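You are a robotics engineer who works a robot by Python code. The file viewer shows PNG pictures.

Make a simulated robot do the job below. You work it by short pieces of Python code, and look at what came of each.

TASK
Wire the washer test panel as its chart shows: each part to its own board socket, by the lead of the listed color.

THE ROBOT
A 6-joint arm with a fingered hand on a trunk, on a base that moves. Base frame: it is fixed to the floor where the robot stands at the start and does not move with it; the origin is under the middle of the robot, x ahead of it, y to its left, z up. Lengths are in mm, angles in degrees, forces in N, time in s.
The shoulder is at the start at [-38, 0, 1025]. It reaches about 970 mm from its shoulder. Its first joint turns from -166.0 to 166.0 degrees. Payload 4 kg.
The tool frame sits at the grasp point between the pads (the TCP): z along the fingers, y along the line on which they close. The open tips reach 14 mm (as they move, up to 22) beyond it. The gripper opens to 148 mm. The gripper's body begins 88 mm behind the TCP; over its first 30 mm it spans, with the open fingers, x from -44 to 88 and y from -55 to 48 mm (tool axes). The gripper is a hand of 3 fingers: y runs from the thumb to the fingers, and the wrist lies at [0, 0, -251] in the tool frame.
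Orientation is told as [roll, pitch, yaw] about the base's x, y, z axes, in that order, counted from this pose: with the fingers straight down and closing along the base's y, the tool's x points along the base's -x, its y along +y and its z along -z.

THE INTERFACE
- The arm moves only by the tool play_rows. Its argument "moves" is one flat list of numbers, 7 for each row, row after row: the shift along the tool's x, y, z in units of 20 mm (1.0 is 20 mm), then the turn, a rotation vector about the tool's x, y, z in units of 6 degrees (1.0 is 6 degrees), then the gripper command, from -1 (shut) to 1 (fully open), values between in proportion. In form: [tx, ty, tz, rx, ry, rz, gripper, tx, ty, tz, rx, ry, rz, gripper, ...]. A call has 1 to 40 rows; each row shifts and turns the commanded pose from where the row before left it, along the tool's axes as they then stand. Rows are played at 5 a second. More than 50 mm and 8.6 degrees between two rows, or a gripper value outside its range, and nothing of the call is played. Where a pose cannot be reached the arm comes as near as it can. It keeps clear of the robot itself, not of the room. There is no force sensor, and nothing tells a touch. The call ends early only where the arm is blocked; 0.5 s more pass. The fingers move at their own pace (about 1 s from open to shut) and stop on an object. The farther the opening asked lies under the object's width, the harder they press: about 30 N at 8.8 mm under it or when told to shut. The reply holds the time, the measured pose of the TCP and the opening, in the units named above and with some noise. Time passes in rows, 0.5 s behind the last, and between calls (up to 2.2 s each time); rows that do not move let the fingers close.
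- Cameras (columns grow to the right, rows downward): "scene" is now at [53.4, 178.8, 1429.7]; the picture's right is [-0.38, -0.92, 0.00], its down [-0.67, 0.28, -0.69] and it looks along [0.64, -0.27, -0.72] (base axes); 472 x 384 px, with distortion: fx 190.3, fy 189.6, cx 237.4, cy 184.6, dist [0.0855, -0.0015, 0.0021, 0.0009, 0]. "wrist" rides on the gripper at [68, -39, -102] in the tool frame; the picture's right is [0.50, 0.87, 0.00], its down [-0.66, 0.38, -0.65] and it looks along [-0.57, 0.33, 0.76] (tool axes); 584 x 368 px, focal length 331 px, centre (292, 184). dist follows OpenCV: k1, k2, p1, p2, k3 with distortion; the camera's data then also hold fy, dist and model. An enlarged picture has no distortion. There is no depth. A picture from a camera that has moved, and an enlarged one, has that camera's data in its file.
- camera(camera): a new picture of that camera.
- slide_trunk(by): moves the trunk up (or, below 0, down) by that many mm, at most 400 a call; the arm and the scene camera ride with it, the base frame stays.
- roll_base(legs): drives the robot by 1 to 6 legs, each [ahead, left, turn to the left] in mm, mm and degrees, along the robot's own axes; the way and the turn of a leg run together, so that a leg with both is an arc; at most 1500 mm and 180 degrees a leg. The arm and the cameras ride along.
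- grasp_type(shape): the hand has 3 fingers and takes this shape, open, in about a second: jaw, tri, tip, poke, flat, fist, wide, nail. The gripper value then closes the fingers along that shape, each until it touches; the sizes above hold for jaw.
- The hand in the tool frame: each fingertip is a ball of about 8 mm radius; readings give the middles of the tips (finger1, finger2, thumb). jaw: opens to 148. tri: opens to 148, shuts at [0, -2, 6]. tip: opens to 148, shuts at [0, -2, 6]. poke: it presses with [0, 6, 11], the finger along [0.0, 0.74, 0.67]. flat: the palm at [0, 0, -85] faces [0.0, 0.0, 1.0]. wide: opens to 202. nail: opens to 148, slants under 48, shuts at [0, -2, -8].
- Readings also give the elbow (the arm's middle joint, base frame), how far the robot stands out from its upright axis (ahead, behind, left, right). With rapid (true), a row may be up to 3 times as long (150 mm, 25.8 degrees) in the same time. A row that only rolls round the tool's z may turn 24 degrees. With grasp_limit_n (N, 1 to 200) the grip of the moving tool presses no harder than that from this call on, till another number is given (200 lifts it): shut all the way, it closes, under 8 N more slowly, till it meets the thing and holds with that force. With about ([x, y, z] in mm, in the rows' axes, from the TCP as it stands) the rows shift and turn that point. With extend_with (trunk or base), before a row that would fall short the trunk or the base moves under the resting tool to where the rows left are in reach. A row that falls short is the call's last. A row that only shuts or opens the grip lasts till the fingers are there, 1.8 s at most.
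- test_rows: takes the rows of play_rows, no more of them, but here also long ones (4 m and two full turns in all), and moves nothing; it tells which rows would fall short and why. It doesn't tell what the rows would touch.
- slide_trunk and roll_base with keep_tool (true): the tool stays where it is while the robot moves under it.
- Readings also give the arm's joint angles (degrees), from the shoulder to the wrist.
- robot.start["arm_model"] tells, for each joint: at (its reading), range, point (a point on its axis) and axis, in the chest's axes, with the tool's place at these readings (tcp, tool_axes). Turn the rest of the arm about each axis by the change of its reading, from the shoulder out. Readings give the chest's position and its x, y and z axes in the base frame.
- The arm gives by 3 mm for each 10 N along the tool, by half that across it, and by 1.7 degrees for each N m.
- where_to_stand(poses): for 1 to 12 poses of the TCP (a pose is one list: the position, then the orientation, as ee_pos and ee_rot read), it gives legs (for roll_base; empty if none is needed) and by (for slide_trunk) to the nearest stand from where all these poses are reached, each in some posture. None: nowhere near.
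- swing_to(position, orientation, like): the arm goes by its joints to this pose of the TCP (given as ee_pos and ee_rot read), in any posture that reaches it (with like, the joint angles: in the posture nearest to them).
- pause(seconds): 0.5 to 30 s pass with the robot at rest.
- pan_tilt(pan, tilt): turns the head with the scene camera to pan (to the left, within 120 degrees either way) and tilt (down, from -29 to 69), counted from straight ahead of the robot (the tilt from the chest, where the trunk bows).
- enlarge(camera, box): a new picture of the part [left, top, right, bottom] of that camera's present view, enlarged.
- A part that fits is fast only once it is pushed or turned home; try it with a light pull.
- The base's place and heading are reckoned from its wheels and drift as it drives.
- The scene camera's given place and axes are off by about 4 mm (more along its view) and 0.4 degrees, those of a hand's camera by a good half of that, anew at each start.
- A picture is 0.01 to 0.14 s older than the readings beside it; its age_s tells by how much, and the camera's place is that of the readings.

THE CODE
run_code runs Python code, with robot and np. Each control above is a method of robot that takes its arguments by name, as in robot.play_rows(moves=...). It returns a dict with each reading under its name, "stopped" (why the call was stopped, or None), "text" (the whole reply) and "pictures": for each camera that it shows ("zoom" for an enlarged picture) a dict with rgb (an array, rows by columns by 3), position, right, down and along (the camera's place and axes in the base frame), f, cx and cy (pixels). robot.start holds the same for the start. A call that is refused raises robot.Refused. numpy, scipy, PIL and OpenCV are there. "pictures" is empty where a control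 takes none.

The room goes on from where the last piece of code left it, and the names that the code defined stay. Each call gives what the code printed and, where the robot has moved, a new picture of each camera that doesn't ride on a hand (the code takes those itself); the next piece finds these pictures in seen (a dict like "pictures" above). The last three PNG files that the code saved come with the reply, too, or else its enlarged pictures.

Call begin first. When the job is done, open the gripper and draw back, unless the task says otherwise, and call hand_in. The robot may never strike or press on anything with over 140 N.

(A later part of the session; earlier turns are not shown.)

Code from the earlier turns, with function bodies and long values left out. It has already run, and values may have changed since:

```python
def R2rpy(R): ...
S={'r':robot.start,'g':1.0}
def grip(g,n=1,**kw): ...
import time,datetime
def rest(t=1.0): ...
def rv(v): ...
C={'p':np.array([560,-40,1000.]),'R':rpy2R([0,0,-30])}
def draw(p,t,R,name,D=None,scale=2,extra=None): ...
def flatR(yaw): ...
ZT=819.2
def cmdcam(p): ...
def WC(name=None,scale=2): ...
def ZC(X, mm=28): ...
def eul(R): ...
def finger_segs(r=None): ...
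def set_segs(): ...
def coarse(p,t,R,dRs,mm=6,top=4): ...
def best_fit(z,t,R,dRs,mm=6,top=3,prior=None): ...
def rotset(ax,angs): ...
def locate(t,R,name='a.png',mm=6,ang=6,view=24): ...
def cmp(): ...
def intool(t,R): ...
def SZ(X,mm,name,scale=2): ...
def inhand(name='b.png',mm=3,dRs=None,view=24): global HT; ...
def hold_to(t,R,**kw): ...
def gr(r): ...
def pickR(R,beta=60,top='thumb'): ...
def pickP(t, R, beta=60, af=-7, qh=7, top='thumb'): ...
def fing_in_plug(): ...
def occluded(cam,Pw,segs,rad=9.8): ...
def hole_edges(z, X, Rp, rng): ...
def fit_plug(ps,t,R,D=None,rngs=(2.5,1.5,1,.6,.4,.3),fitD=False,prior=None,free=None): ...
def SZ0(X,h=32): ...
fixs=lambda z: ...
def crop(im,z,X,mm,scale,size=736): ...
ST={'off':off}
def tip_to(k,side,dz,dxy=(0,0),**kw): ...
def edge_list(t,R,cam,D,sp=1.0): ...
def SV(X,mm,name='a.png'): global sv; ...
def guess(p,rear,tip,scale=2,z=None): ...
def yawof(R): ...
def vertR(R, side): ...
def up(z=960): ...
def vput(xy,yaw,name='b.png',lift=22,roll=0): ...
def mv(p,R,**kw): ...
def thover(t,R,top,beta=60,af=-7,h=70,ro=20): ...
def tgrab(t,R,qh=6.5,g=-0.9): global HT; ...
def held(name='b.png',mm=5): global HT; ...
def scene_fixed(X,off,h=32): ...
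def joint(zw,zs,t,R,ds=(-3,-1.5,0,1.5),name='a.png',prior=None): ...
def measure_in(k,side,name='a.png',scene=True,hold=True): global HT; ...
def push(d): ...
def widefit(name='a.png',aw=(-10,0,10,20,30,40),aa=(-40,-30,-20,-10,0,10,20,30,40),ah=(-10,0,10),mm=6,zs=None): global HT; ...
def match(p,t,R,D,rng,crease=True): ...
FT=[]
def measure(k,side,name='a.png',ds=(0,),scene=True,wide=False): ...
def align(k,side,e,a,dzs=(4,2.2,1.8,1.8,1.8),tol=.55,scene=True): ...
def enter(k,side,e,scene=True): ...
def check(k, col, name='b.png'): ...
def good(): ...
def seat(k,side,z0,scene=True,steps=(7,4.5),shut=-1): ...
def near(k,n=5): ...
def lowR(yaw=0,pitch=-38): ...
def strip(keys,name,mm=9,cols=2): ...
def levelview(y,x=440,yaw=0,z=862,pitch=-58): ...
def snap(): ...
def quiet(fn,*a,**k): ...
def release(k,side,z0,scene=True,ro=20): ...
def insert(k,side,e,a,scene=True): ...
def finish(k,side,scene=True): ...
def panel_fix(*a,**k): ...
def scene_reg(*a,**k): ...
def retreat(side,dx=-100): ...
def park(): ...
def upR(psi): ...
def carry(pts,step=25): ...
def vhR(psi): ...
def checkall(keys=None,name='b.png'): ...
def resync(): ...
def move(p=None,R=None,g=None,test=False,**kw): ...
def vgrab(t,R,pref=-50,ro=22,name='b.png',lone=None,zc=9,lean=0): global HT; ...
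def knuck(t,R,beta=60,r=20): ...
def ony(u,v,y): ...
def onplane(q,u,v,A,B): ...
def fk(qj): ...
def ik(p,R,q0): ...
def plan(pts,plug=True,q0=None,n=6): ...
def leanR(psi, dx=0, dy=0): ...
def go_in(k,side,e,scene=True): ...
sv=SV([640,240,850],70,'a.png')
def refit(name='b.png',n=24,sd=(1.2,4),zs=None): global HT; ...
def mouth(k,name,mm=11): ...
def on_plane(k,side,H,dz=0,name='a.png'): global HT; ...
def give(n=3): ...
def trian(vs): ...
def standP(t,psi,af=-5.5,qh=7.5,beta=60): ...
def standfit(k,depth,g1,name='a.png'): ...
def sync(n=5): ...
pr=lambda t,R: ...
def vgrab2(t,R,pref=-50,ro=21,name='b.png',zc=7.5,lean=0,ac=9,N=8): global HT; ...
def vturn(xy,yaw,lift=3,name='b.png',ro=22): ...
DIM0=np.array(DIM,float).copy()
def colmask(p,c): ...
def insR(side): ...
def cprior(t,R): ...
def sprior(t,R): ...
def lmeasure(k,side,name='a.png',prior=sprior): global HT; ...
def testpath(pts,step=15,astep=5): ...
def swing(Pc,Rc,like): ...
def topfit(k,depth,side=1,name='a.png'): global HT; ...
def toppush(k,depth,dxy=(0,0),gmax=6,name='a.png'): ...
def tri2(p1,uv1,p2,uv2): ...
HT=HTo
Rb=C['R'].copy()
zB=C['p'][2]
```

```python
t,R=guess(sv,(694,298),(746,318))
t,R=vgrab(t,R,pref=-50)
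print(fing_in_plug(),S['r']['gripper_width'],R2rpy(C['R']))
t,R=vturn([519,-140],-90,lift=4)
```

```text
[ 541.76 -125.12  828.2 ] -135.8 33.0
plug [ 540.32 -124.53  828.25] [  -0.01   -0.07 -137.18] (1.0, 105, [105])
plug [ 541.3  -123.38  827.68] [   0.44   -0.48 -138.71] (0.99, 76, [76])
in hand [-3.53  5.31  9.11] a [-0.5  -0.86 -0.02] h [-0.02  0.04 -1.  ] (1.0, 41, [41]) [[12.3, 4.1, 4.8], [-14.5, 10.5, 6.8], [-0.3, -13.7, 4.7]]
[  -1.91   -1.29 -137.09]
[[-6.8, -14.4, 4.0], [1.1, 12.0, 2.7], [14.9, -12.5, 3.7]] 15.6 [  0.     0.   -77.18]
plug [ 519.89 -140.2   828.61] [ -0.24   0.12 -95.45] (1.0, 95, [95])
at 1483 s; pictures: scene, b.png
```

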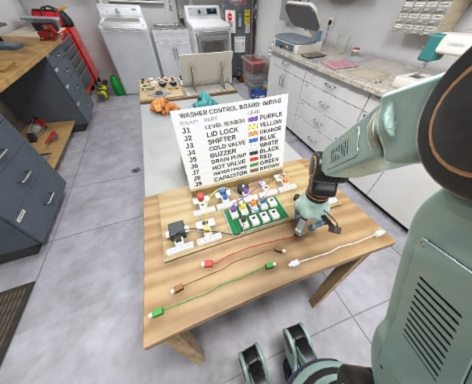

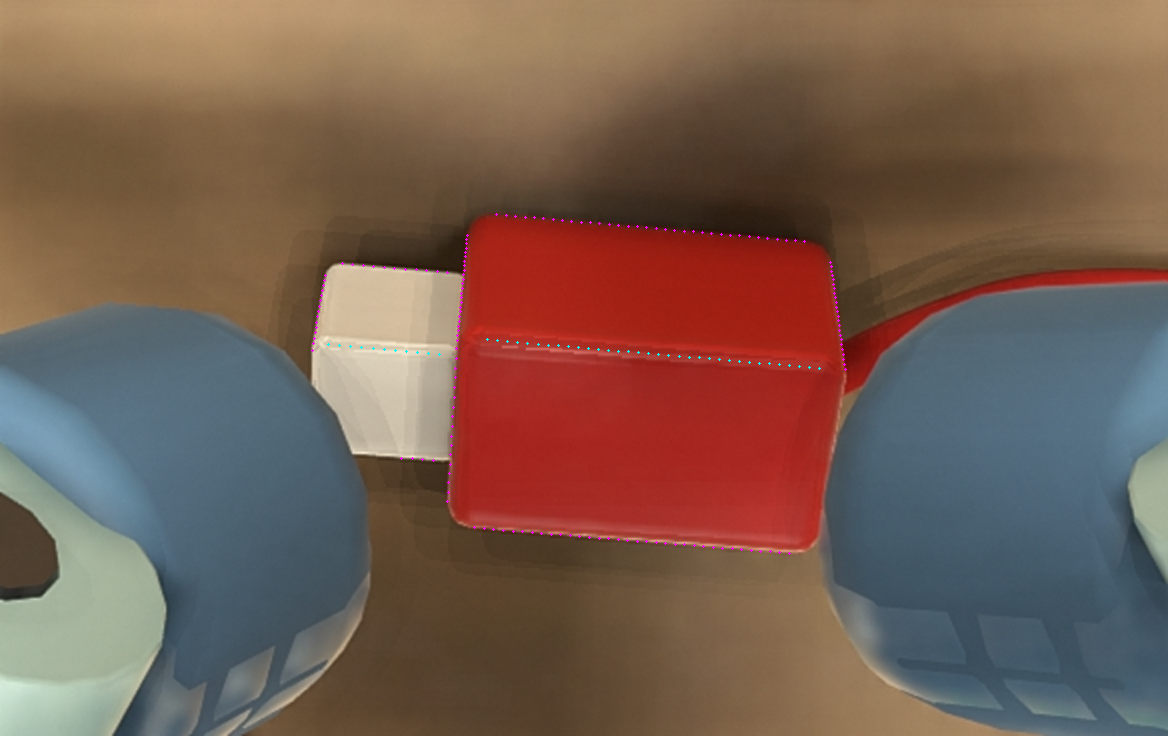

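```python
knuck(t,R,58); up(960); FT.clear(); ST['off']=np.zeros(3)
mv([520,-60,960],[0,0,0],g=gr(24))
t,R=thover(t,R,'thumb',beta=58)
res_=tgrab(t,R,g=-0.91,qh=5.5)
print(good() if res_ else None, S['r']['fingertips'])
```

```text
[[503.0, -130.0, 826.0], [495.0, -111.0, 830.0], [480.0, -79.0, 837.0], [494.0, -42.0, 869.0]]
[[538.0, -134.0, 826.0], [550.0, -116.0, 830.0], [571.0, -88.0, 837.0], [563.0, -48.0, 869.0]]
plug [ 519.03 -140.86  827.85] [ -0.28  -0.13 -95.59] (1.0, 54, [54])
plug [ 519.53 -140.68  827.88] [  0.36  -0.75 -95.94] (0.95, 82, [82])
plug [ 520.39 -140.95  826.23] [  0.49  -0.82 -95.85] (0.96, 73, [73])
open [[-7.7, -17.8, 1.1], [-8.1, 15.9, 0.6], [8.6, -0.6, 23.7]]
held [-0.96  3.35  9.74] lean 29.8 [[-4.7, -12.6, 2.6], [-5.3, 10.9, 1.5], [-0.7, -0.6, 14.8]] 14.9
True [[11.7, 3.4, 4.5], [-11.8, 4.7, 4.2], [-0.3, -9.2, 1.8]]
at 1495 s; pictures: scene, a.png, b.png
```

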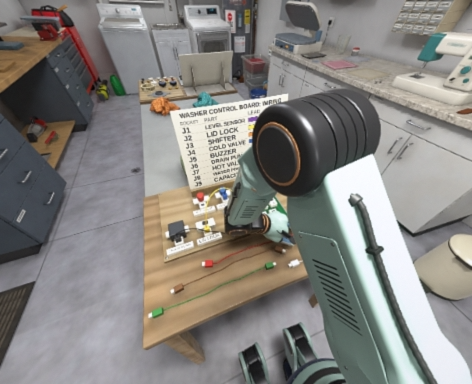

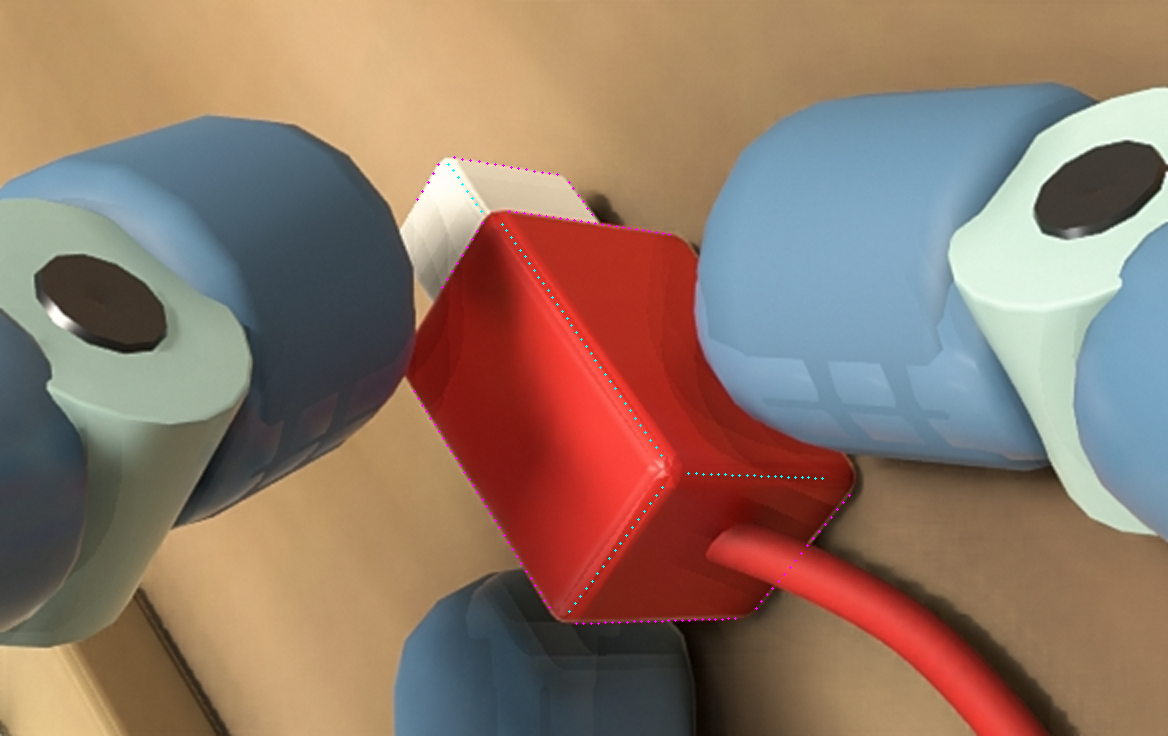

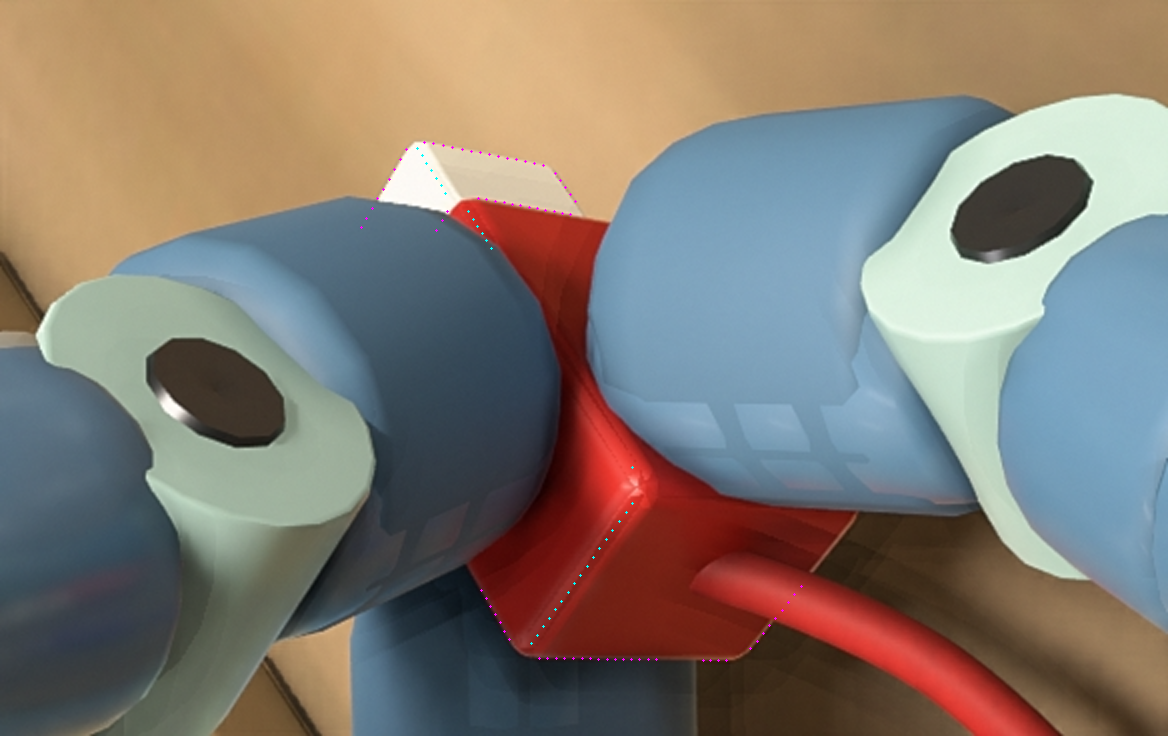

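```python
t=C['p']+C['R']@HT[0]; R=C['R']@HT[1]
carry([((520,-130,880),R),((525,-80,905),270),((545,-30,900),270)])
k,side='J7',-1; FT.clear(); ST['off']=np.zeros(3)
tip_to(k,side,10,dxy=(-55,0),step=15); tip_to(k,side,9,step=8); rest(.5)
e,a=quiet(measure,k,side,wide=True)
e,a=quiet(align,k,side,e,a); print(S['r']['fingertips'])
```

```text
off [-1.5  1.2 -0. ] {'J7': 42, 'J8': 56, 'J9': 56, 'hot': 36} TIP [ 5.67 -4.18  4.67] TILT [-5.1  -9.25 -2.58] fingers [[-11.0, -9.7, 0.6], [-7.6, 9.7, -0.8], [0.8, -1.5, 13.7]] w 5.9
   q (0.11, 10, [10, 0])
  off [-0.9  1.   0.1] {'J7': 21, 'J8': 56, 'J9': 56, 'hot': 33} TIP [-0.33 -3.13  4.45] TILT [-9.95 -0.56 -1.69] fingers [[-10.5, -9.6, 3.0], [-7.3, 9.6, 0.5], [3.4, -1.2, 13.7]] w 5.9
   q (0.1, 10, [10, 0])
  off [ 0.2  1.  -0.9] {'J7': 20, 'J8': 56, 'J9': 56} TIP [-0.92  0.12  2.85] TILT [ 0.45 -0.35 -0.88] fingers [[-10.9, -9.6, 3.0], [-7.5, 9.6, 0.2], [3.0, -1.1, 13.7]] w 5.9
   q (0.08, 9, [9, 0])
  off [-0.1  1.2 -0.9] {'J7': 19, 'J8': 56, 'J9': 56} TIP [ 0.04 -0.43  1.7 ] TILT [-0.37 -0.43  0.13] fingers [[-11.0, -9.6, 3.1], [-7.6, 9.6, 0.5], [3.1, -1.3, 13.7]] w 5.9
   q (0.08, 9, [9, 0])
[[9.6, 5.4, 5.8], [-10.1, 5.6, 6.0], [0.3, -11.7, 6.4]]
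at 1507 s; pictures: scene, a.png
```

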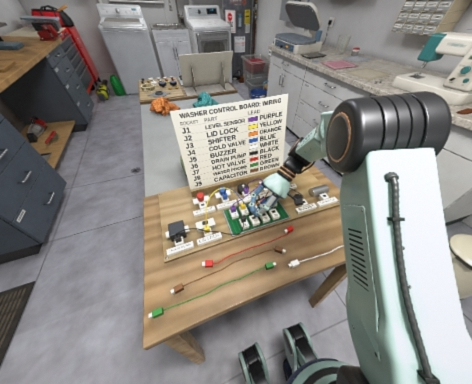

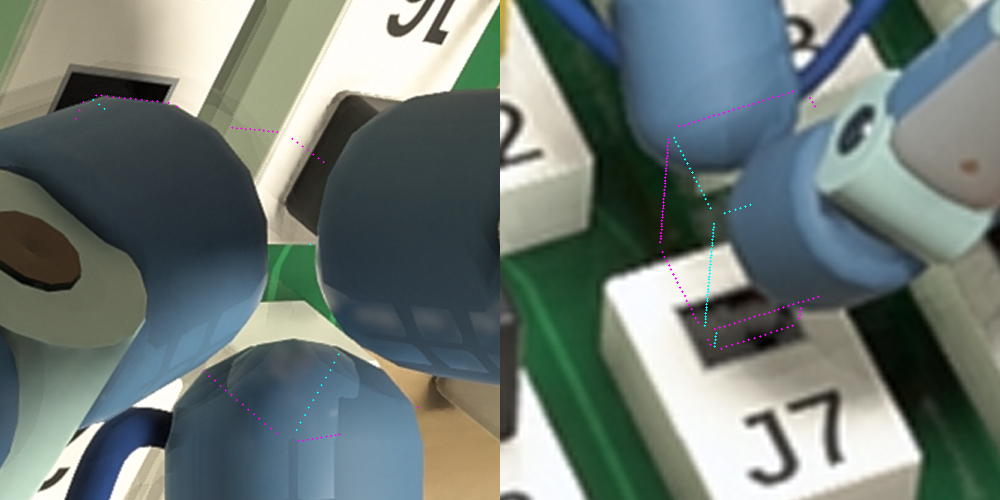

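```python
move(C['p']+[-30,0,8],step=8); move(C['p']+[-45,0,30],step=15); up(960); grip(gr(23),grasp_limit_n=200)
park(); SV([525,-110,830],70,'a.png'); print(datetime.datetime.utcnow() if hasattr(datetime,'datetime') else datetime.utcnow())
```

```text
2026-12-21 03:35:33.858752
at 1514 s; pictures: scene, a.png
```

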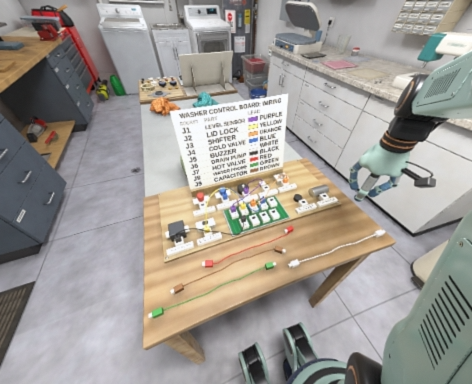

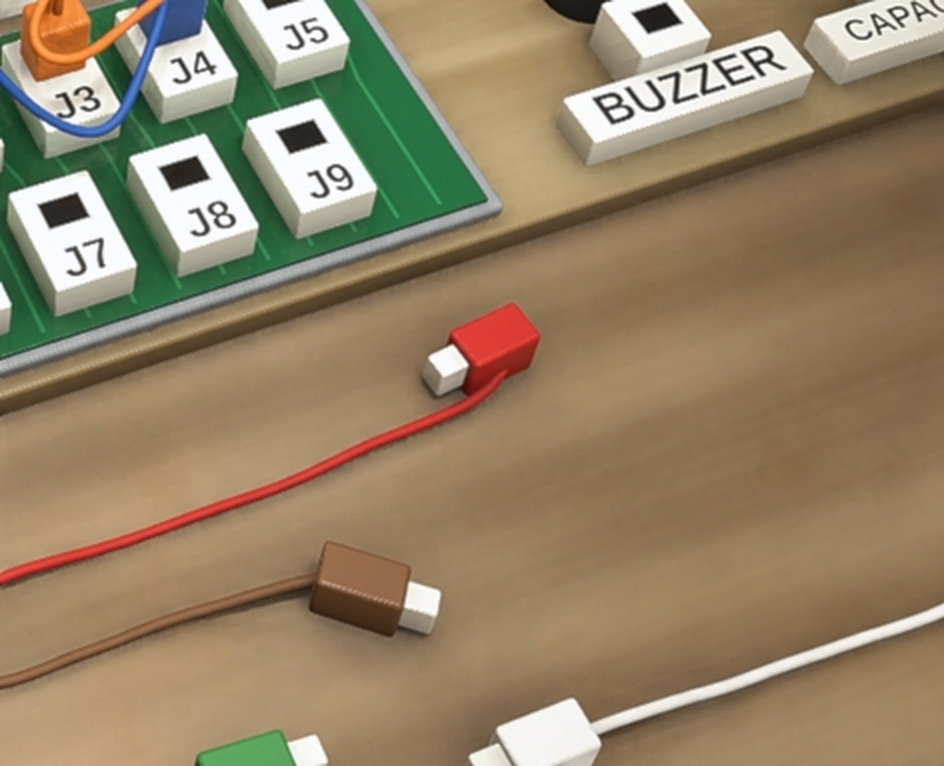

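```python
t,R=guess(sv,(528,335),(432,372))
mv([t[0],t[1],900],[0,0,40],g=gr(26)); mv([t[0],t[1],t[2]+45],[0,0,40]); rest(.5)
DIM=DIM0.copy(); t1,R1=locate(t,R,'a.png',mm=8,ang=12)
DIM=DIM0[[0,2,1,3,5,4]]; t2,R2=locate(t-[0,0,2],R,'b.png',mm=8,ang=12); DIM=DIM0.copy()
```

```text
[ 542.02 -123.46  828.2 ] 92.1 33.5
plug [ 540.25 -117.18  828.59] [ 0.4  -0.65 96.05] (0.93, 99, [99])
plug [ 538.72 -116.5   829.12] [-0.77 -0.78 96.05] (0.57, 55, [55])
at 1517 s; pictures: scene, a.png, b.png
```

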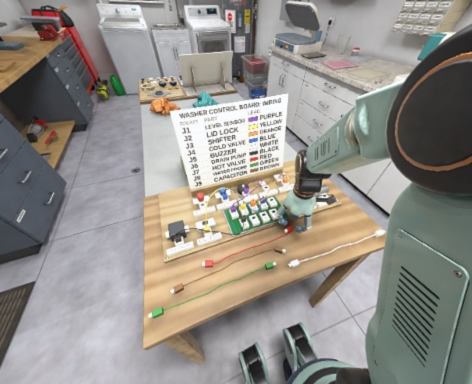

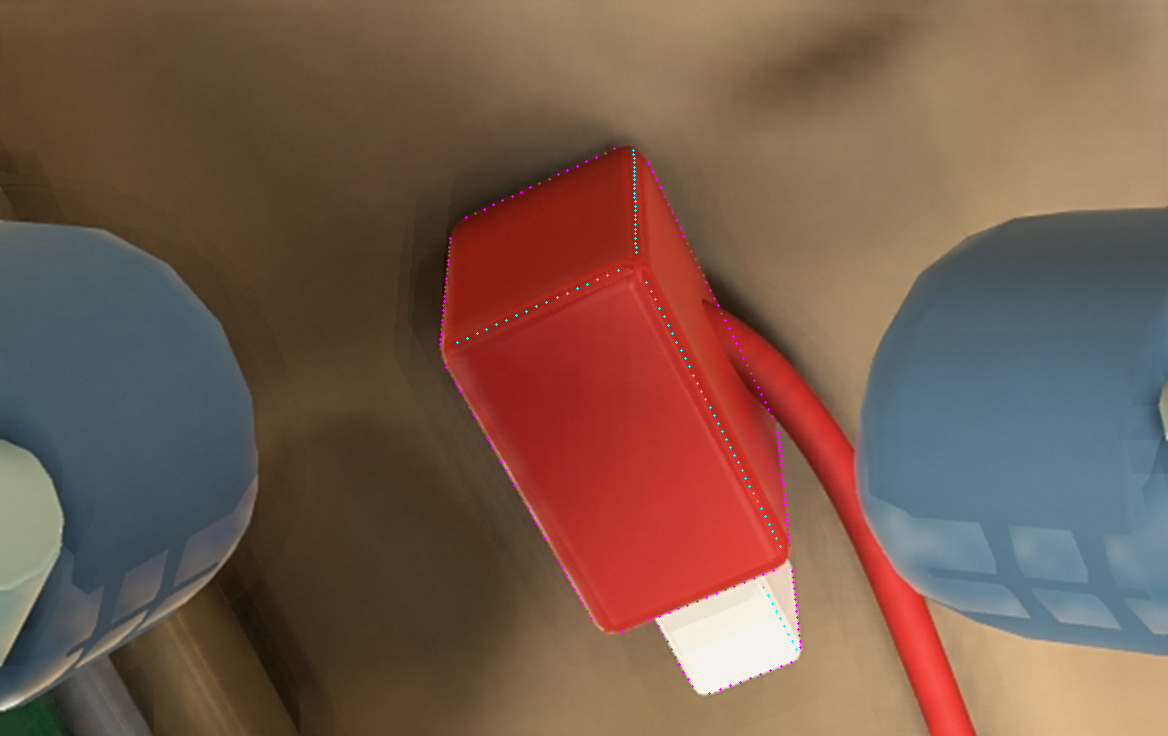

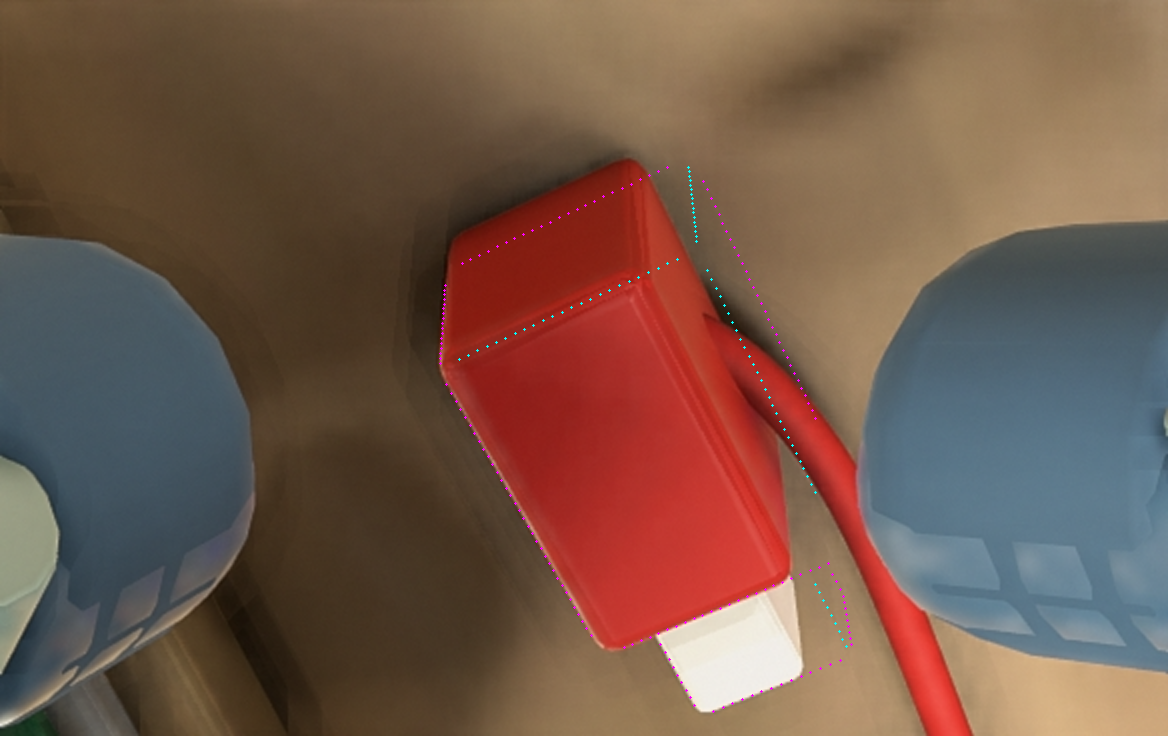

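```python
t,R=vgrab2(t1,R1,pref=60)
print(fing_in_plug(),S['r']['gripper_width'],R2rpy(C['R']))
t=C['p']+C['R']@HT[0]; R=C['R']@HT[1]; z_=t[2]; y0=yawof(R)
move(C['p']+[0,0,4],step=10)
for xy,dy in (((535,-125),-60),((527,-135),-120),((520,-140),-90-y0+3)):
    Rn=rv([0,0,np.radians(dy)])@R; Rc=Rn@HT[1].T
    mv(np.array([xy[0],xy[1],z_+4])-Rc@HT[0],Rc,step=12,astep=6)
rest(.5); WC('a.png'); print(S['r']['gripper_width'],R2rpy(C['R']))
```

```text
Traceback (most recent call last):
  File "code254", line 1, in <module>
    t,R=vgrab2(t1,R1,pref=60)
        ~~~~~~^^^^^^^^^^^^^^^
  File "code180", line 4, in vgrab2
    c=t+ac*R[:,0]; mv([c[0],c[1],max(C['p'][2],900)],Rt,g=gr(ro+4)); mv([c[0],c[1],t[2]+45],Rt,step=25); rest(.5)
                   ~~^^^^^^^^^^^^^^^^^^^^^^^^^^^^^^^^^^^^^^^^^^^^^^
  File "code46", line 4, in mv
    if not tx.startswith('every'): raise RuntimeError(tx)
                                   ^^^^^^^^^^^^^^^^^^^^^^
RuntimeError: would fall short: row 4 (row 4: joint 6 at its end (1 is at the shoulder); short by 3.0 mm and 3.0 degrees; no clear posture reaches the last pose from here; it does with the base 71.0 mm ahead and 71.0 to the left; it does with the tool turned by [-6.0, -14.0, 0.0] degrees about the base axes; with extend_with the robot looks for a place from which the rows are in reach)
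fingertips at the last pose, as now bent (base frame): [[519.0, -126.0, 894.0], [537.0, -84.0, 894.0], [564.0, -120.0, 894.0]]
at 1517 s; pictures: scene
```

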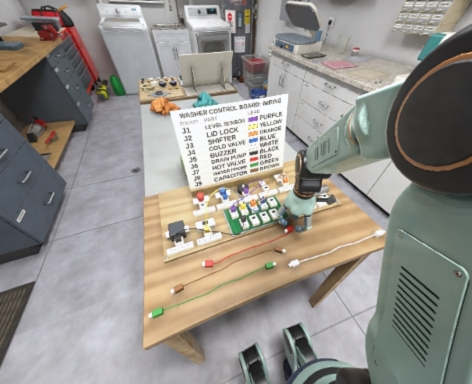

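```python
print(S['r'].keys()); print([ (j['at'],j['range']) for j in robot.start['arm_model']['joints']] if 'joints' in robot.start['arm_model'] else robot.start['arm_model'])
print({k_:v_ for k_,v_ in S['r'].items() if 'joint' in k_})
t,R=vgrab2(t1,R1,pref=-54)
print(fing_in_plug(),S['r']['gripper_width'],R2rpy(C['R']),{k_:v_ for k_,v_ in S['r'].items() if 'joint' in k_})
```

```text
dict_keys(['stopped', 'text', 'time_s', 'ee_pos', 'ee_rot', 'gripper_width', 'shape', 'fingertips', 'joint angles', 'elbow', 'trunk travel left (down, up)', 'robot x, y, heading', 'stands out', 'chest position', 'chest axes', 'head pan, tilt', 'pictures'])
{'at': [-43.59, -9.35, 0.0, 89.25, -7.44, 92.22, -47.2], 'range': [[-164.0, 164.0], [-84.0, 118.0], [0.0, 0.0], [2.0, 147.0], [-164.0, 164.0], [-115.0, 115.0], [-172.0, 172.0]], 'point': [[30.0, 0.0, -167.5], [30.0, 0.0, 0.0], [16.8, -12.6, 110.8], [13.1, -16.1, 375.6], [87.1, 54.4, 432.4], [254.7, 213.9, 473.6], [267.8, 213.9, 404.9]], 'axis': [[0.0, 0.0, -1.0], [-0.6895, 0.7242, 0.0], [0.0, 0.0, 0.0], [-0.6895, 0.7242, 0.0], [0.713, 0.6789, 0.1754], [-0.6673, 0.7338, -0.1275], [0.1875, -0.0002, -0.9823]], 'slides': [False, False, False, False, False, False, False], 'tcp': [301.7, 213.9, 227.4], 'tool_axes': [[-0.9823, 0.0001, -0.1875], [0.0001, 1.0, -0.0002], [0.1875, -0.0002, -0.9823]]}
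{'joint angles': [19.0, 8.9, 0.0, 121.4, 5.3, 39.3, -152.7]}
plug [ 541.98 -120.53  825.89] [ 1.03 -0.55 95.97] (0.92, 69, [69])
plug [ 541.84 -120.6   827.24] [ 1.09 -0.95 95.96] (0.92, 56, [56])
in hand [-3.83 -3.19 16.88] a [ 0.87  0.48 -0.11] h [ 0.01 -0.24 -0.97] (0.42, 14, [14]) [[10.3, 6.1, 5.2], [-11.4, 6.6, 4.4], [0.1, -14.9, 5.3]]
[-12.37  -6.21  97.32]
[[18.0, -3.4, 9.3], [-0.6, -14.6, 9.7], [-0.9, 9.4, 14.1]] 15.3 [  0.     0.   -54.03] {'joint angles': [16.9, 12.1, 0.0, 123.6, 5.3, 34.0, -57.2]}
at 1525 s; pictures: scene, b.png
```

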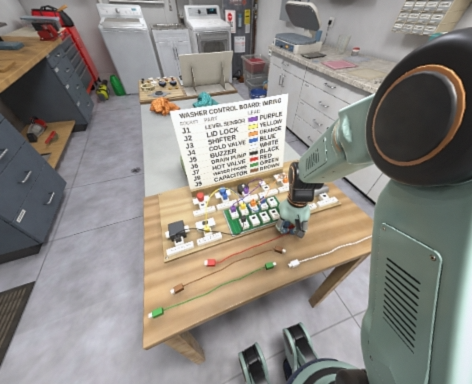

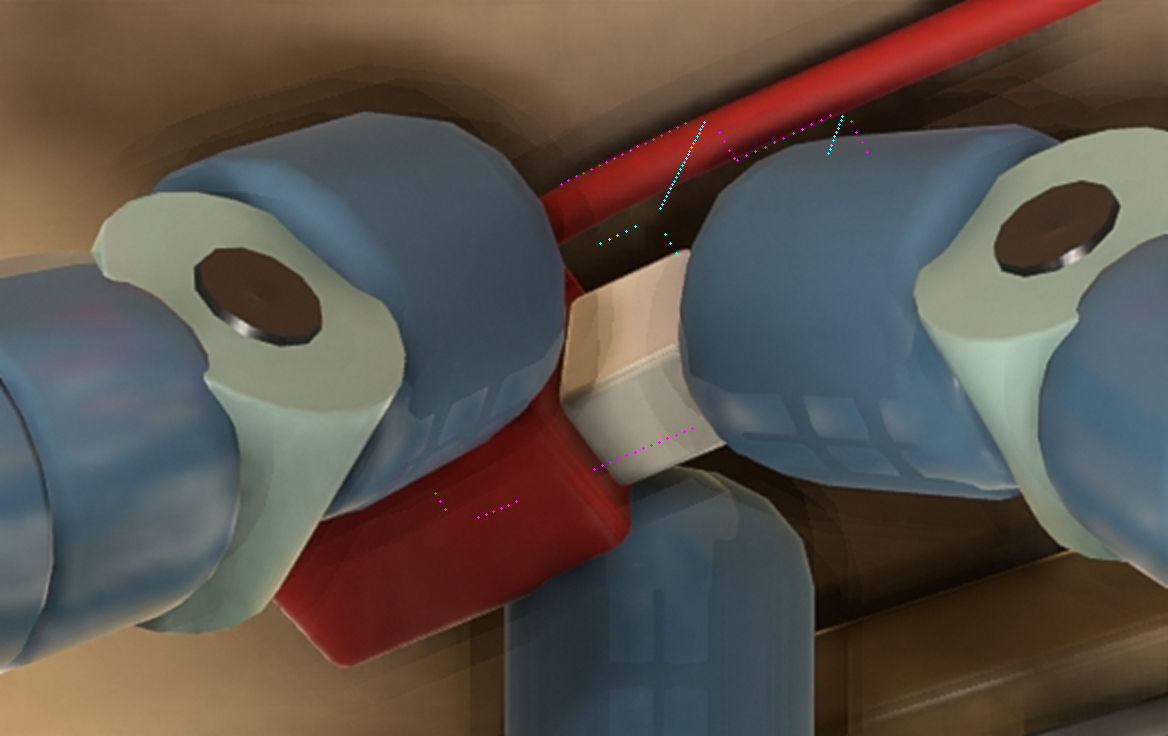

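```python
R=flatR(96); t=np.r_[C['p'][:2],ZT+9]-14.6*R[:,0]
set_segs(); zw=ZC(t+R[:,0]*4,26); t,R,_,q=fit_plug([zw],t,R,rngs=(2,1.5,1,.6,.4)); draw(zw,t,R,'b.png'); print(t,eul(R),q,C['p'])
if q[0]<.6: R=flatR(96); t=np.r_[C['p'][:2],ZT+9]-14.6*R[:,0]
HT=intool(t,R); z_=t[2]; y0=yawof(R)
move(C['p']+[0,0,3],step=10)
for xy,dy in (((538,-128),-60),((528,-136),-120),((519,-140),-90-y0+2)):
    Rn=rv([0,0,np.radians(dy)])@R; Rc=Rn@HT[1].T
    mv(np.array([xy[0],xy[1],z_+3])-Rc@HT[0],Rc,step=12,astep=6)
rest(.5); WC('a.png'); print(S['r']['gripper_width'],R2rpy(C['R']),S['r']['joint angles'])
```

```text
[ 543.05 -127.57  829.26] [-2.55 -9.57 99.63] (0.71, 29, [29]) [ 541.04 -111.58  839.7 ]
14.1 [  0.     0.   118.34] [24.5, 11.6, 0.0, 124.4, 7.7, 34.3, 121.0]
at 1535 s; pictures: scene, b.png, a.png
```

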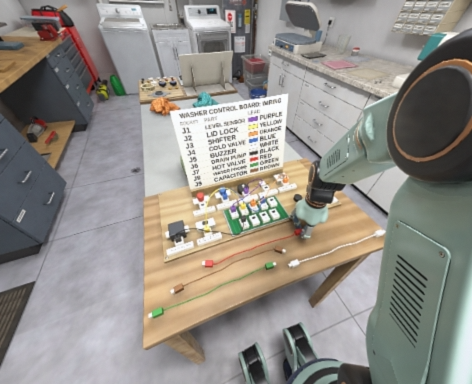

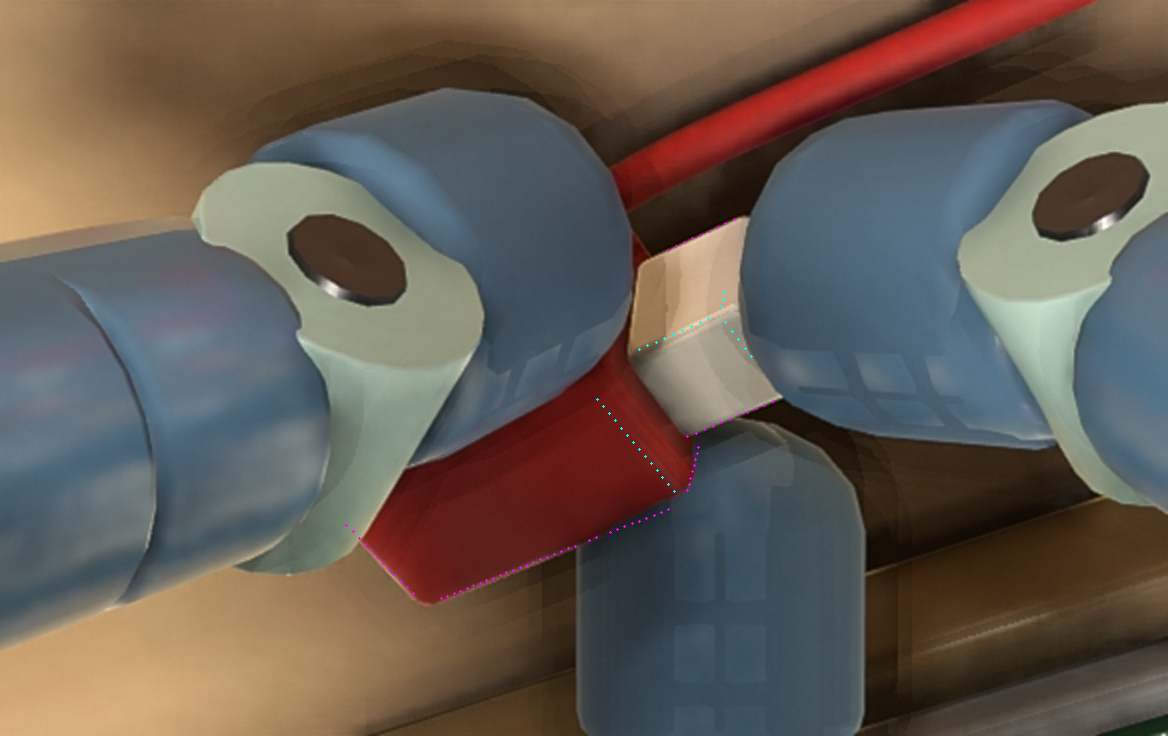

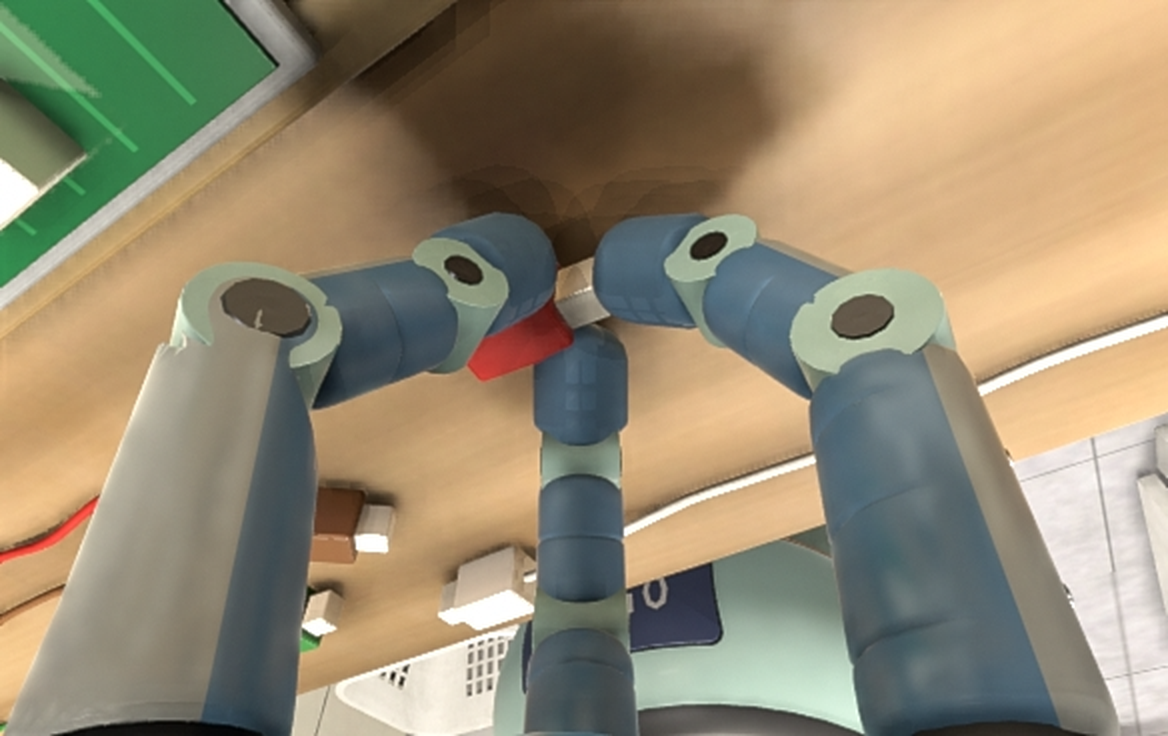

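```python
move(C['p']+[0,0,-3],n=2); rest(.5)
for r_ in (15,18,22): grip(gr(r_),grasp_limit_n=200)
move(C['p']+[0,0,45],step=10); rest(.5)
t,R=locate(np.array([519,-140,ZT+9]),flatR(-90),'a.png',mm=9,ang=21); knuck(t,R,58)
```

```text
plug [ 519.09 -139.16  826.97] [  0.07  -0.05 -94.69] (1.0, 66, [66])
[[502.0, -130.0, 824.0], [494.0, -111.0, 829.0], [478.0, -79.0, 835.0], [492.0, -41.0, 867.0]]
[[537.0, -132.0, 824.0], [549.0, -115.0, 829.0], [569.0, -86.0, 835.0], [561.0, -47.0, 867.0]]
at 1540 s; pictures: scene, a.png
```

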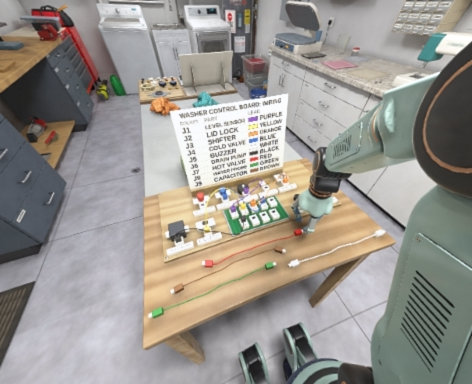

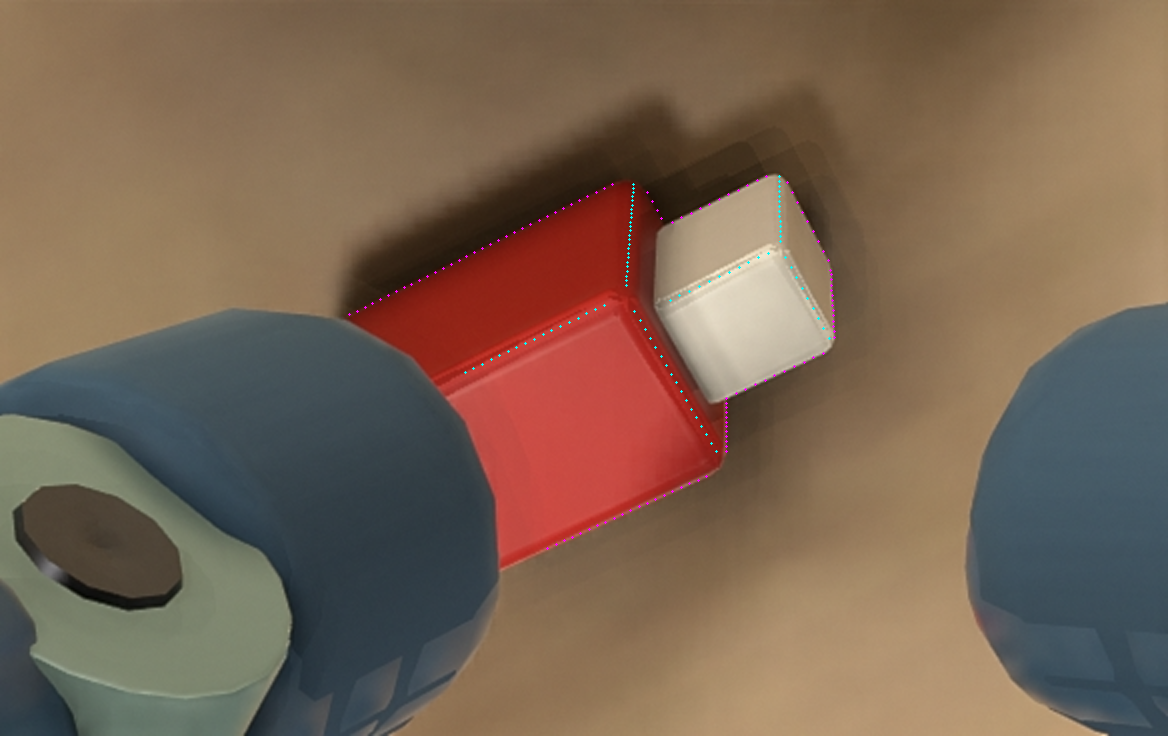

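```python
up(960)
for yw in (180,-120,-60): mv([520,-100,960],[0,0,yw])
mv([520,-60,960],[0,0,0],g=gr(24)); FT.clear(); ST['off']=np.zeros(3)
t,R=thover(t,R,'thumb',beta=58)
def tdown(t,R,qh=6):
    global HT
    k=ST['pick']; P,Rt=pickP(t,R,k['beta'],k['af'],qh,k['top'])
    move(P+[0,0,6],Rt,step=8); rest(.5); t,R=locate(t,R,'a.png',mm=4,ang=6)
    P,Rt=pickP(t,R,k['beta'],k['af'],qh,k['top']); move(P,Rt); rest(.5)
    t,R=locate(t,R,'a.png',mm=3,ang=3); HT=intool(t,R); f=np.array(fing_in_plug()); print('open',f.tolist(),S['r']['fingertips']); return t,R
t,R=tdown(t,R,6)
def watch(n=4,dt=.5):
    for i in range(n): rest(dt); print(S['r']['gripper_width'],S['r']['fingertips'])
grip(-0.91,grasp_limit_n=7); watch(2); move(C['p']+[0,0,6],step=3); watch(3); held('b.png')
```

```text
plug [ 521.66 -141.12  828.09] [  0.36  -0.62 -94.66] (0.91, 60, [60])
plug [ 522.08 -141.64  826.6 ] [  0.47  -0.68 -95.02] (0.98, 82, [82])
plug [ 522.03 -141.78  825.4 ] [  0.17  -1.19 -95.4 ] (0.96, 74, [74])
open [[-7.7, -16.6, 0.5], [-8.3, 17.0, 1.4], [8.0, 0.4, 23.7]] [[16.6, 8.2, 5.4], [-17.0, 7.6, 4.6], [-0.2, -19.9, 5.9]]
13.7 [[13.2, 5.2, 4.8], [-11.6, 4.4, 4.9], [0.0, -12.0, 5.0]]
13.7 [[13.2, 5.2, 4.8], [-11.6, 4.4, 4.9], [0.0, -12.0, 5.0]]
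14.0 [[11.9, 4.8, 5.1], [-11.6, 4.4, 4.9], [0.4, -11.0, 5.2]]
14.0 [[11.9, 4.8, 5.1], [-11.6, 4.4, 4.9], [0.4, -11.0, 5.2]]
14.0 [[11.9, 4.8, 5.1], [-11.6, 4.4, 4.9], [0.4, -11.0, 5.2]]
held [-0.39  3.04 11.17] lean 29.2 [[-5.8, -12.5, 1.4], [-6.4, 11.0, 1.9], [1.7, -0.8, 15.2]] 14.0
at 1561 s; pictures: scene, a.png, b.png
```

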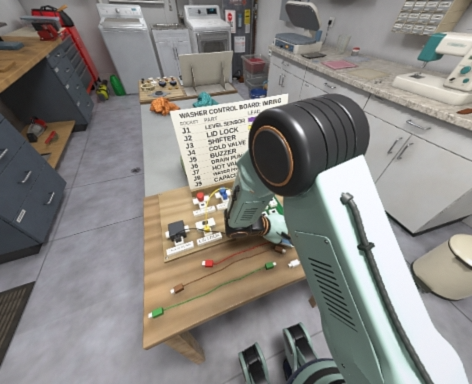

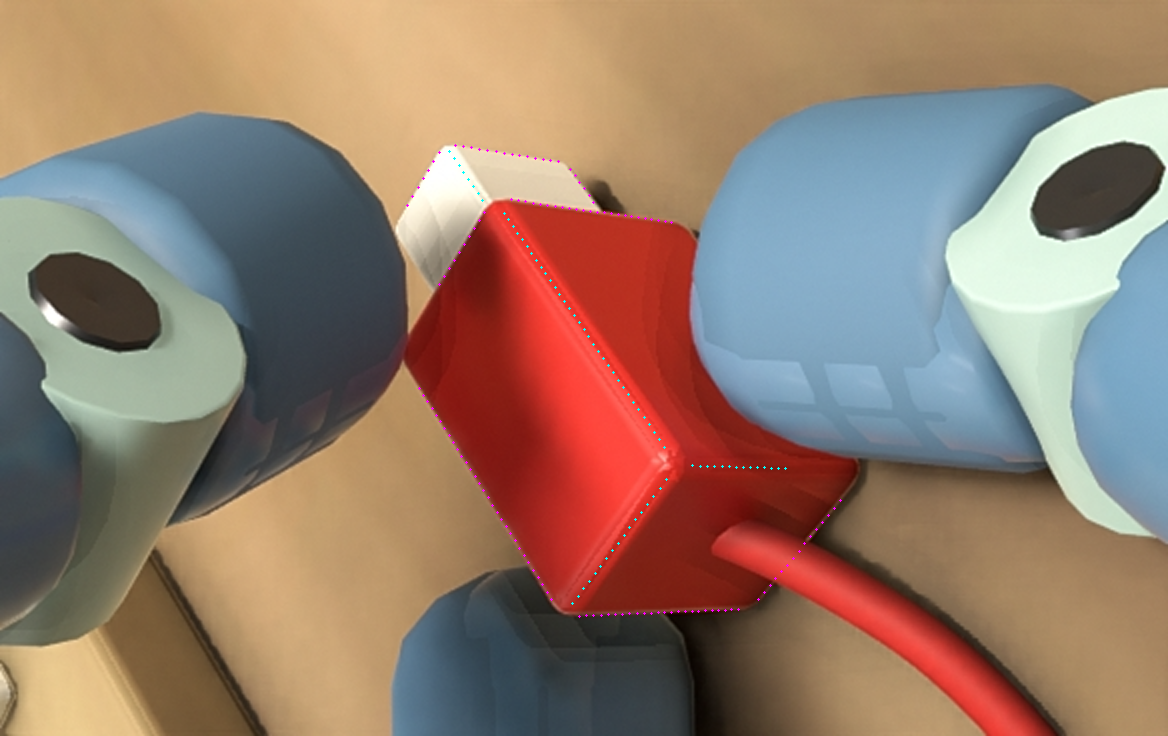

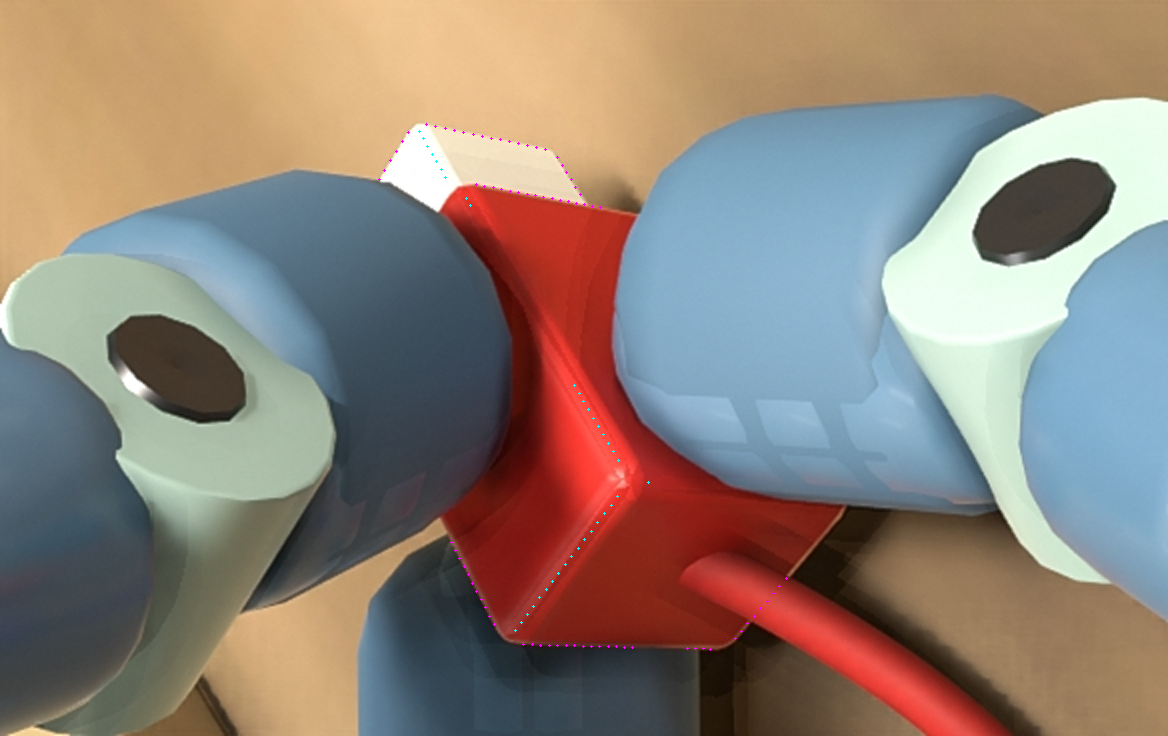

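```python
rest(5); held('b.png')
def chk():
    if S['r']['gripper_width']<9.5: raise RuntimeError('lost? width %.1f'%S['r']['gripper_width'])
t=C['p']+C['R']@HT[0]; R=C['R']@HT[1]
carry([((520,-132,870),R)],step=12); chk()
carry([((525,-80,900),270)],step=15); chk(); rest(.5); held('a.png'); print(S['r']['fingertips'])
```

```text
held [-0.25  3.36 11.19] lean 28.9 [[-5.8, -13.0, 1.6], [-6.9, 11.2, 0.9], [1.7, -0.5, 15.5]] 12.9
held [-0.25  3.46 11.51] lean 26.7 [[-6.3, -12.9, 1.4], [-7.0, 11.3, 1.0], [0.8, -0.7, 15.8]] 13.2
[[12.6, 5.0, 5.2], [-11.6, 5.7, 4.9], [0.4, -11.0, 5.2]]
at 1571 s; pictures: scene, b.png, a.png
```

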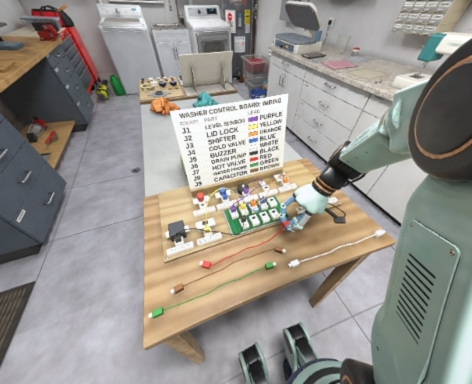

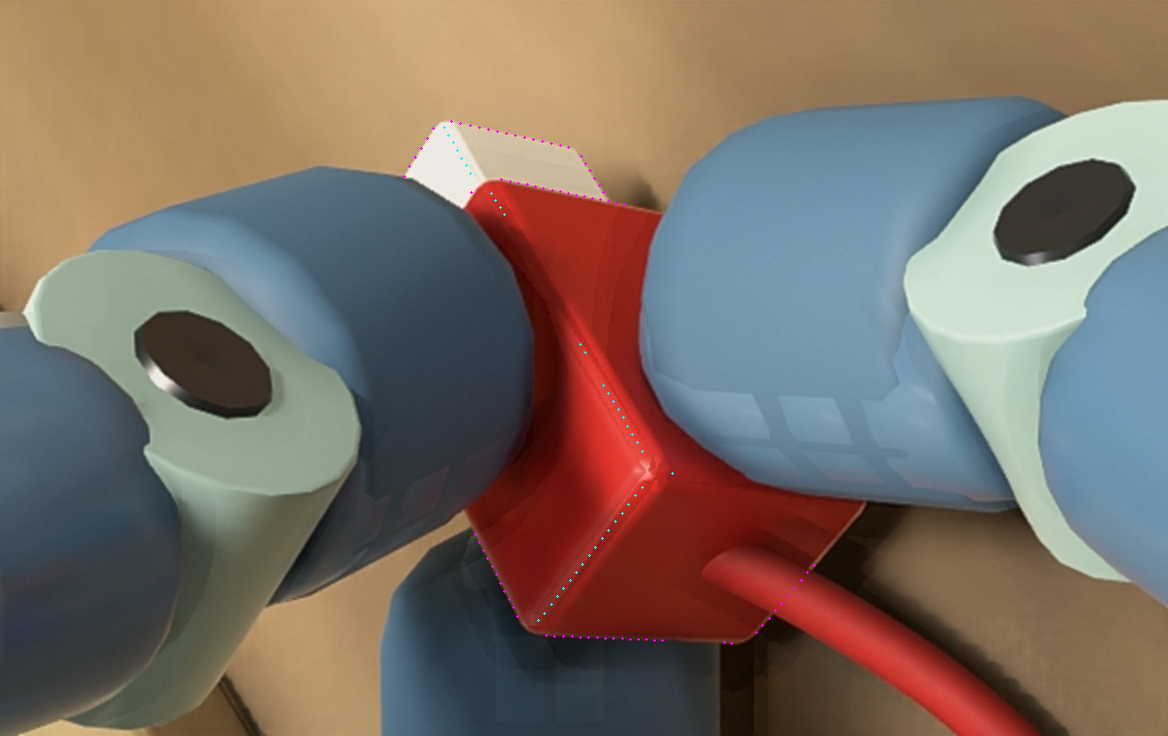

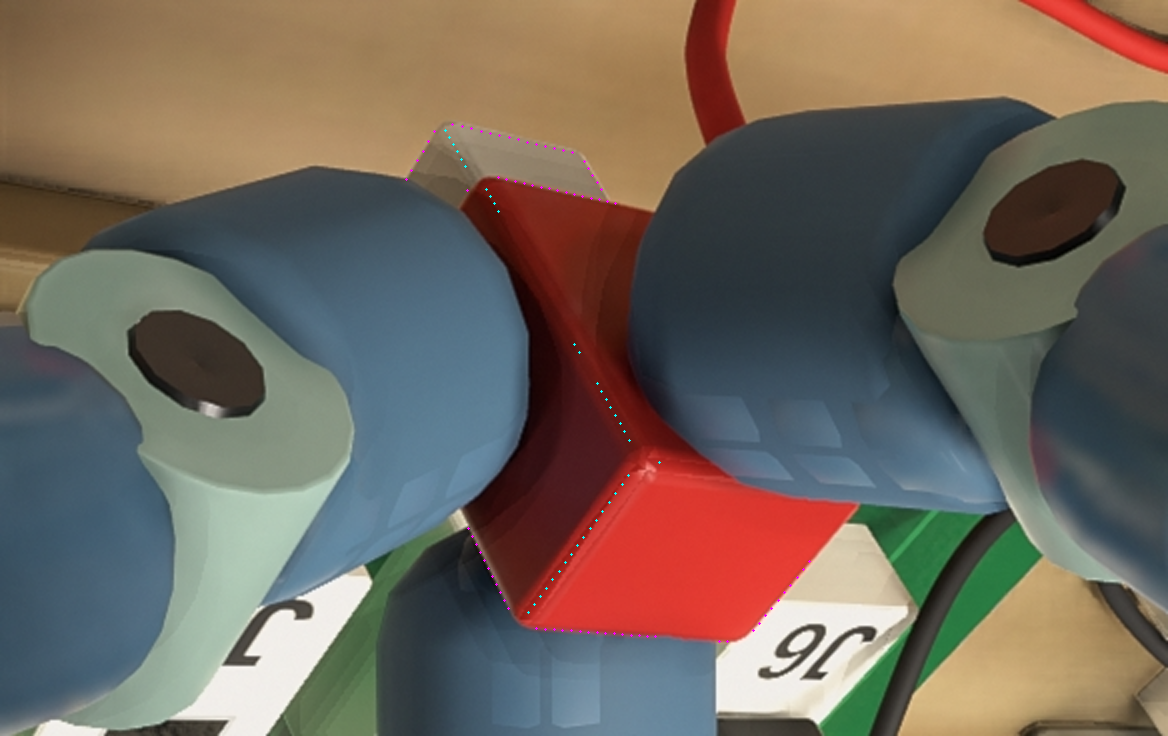

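```python
carry([((545,-30,895),270)],step=15); chk(); rest(.5)
t=C['p']+C['R']@HT[0]; SV(t,50,'a.png'); WC('b.png')
```

```text
at 1573 s; pictures: scene, a.png, b.png
```

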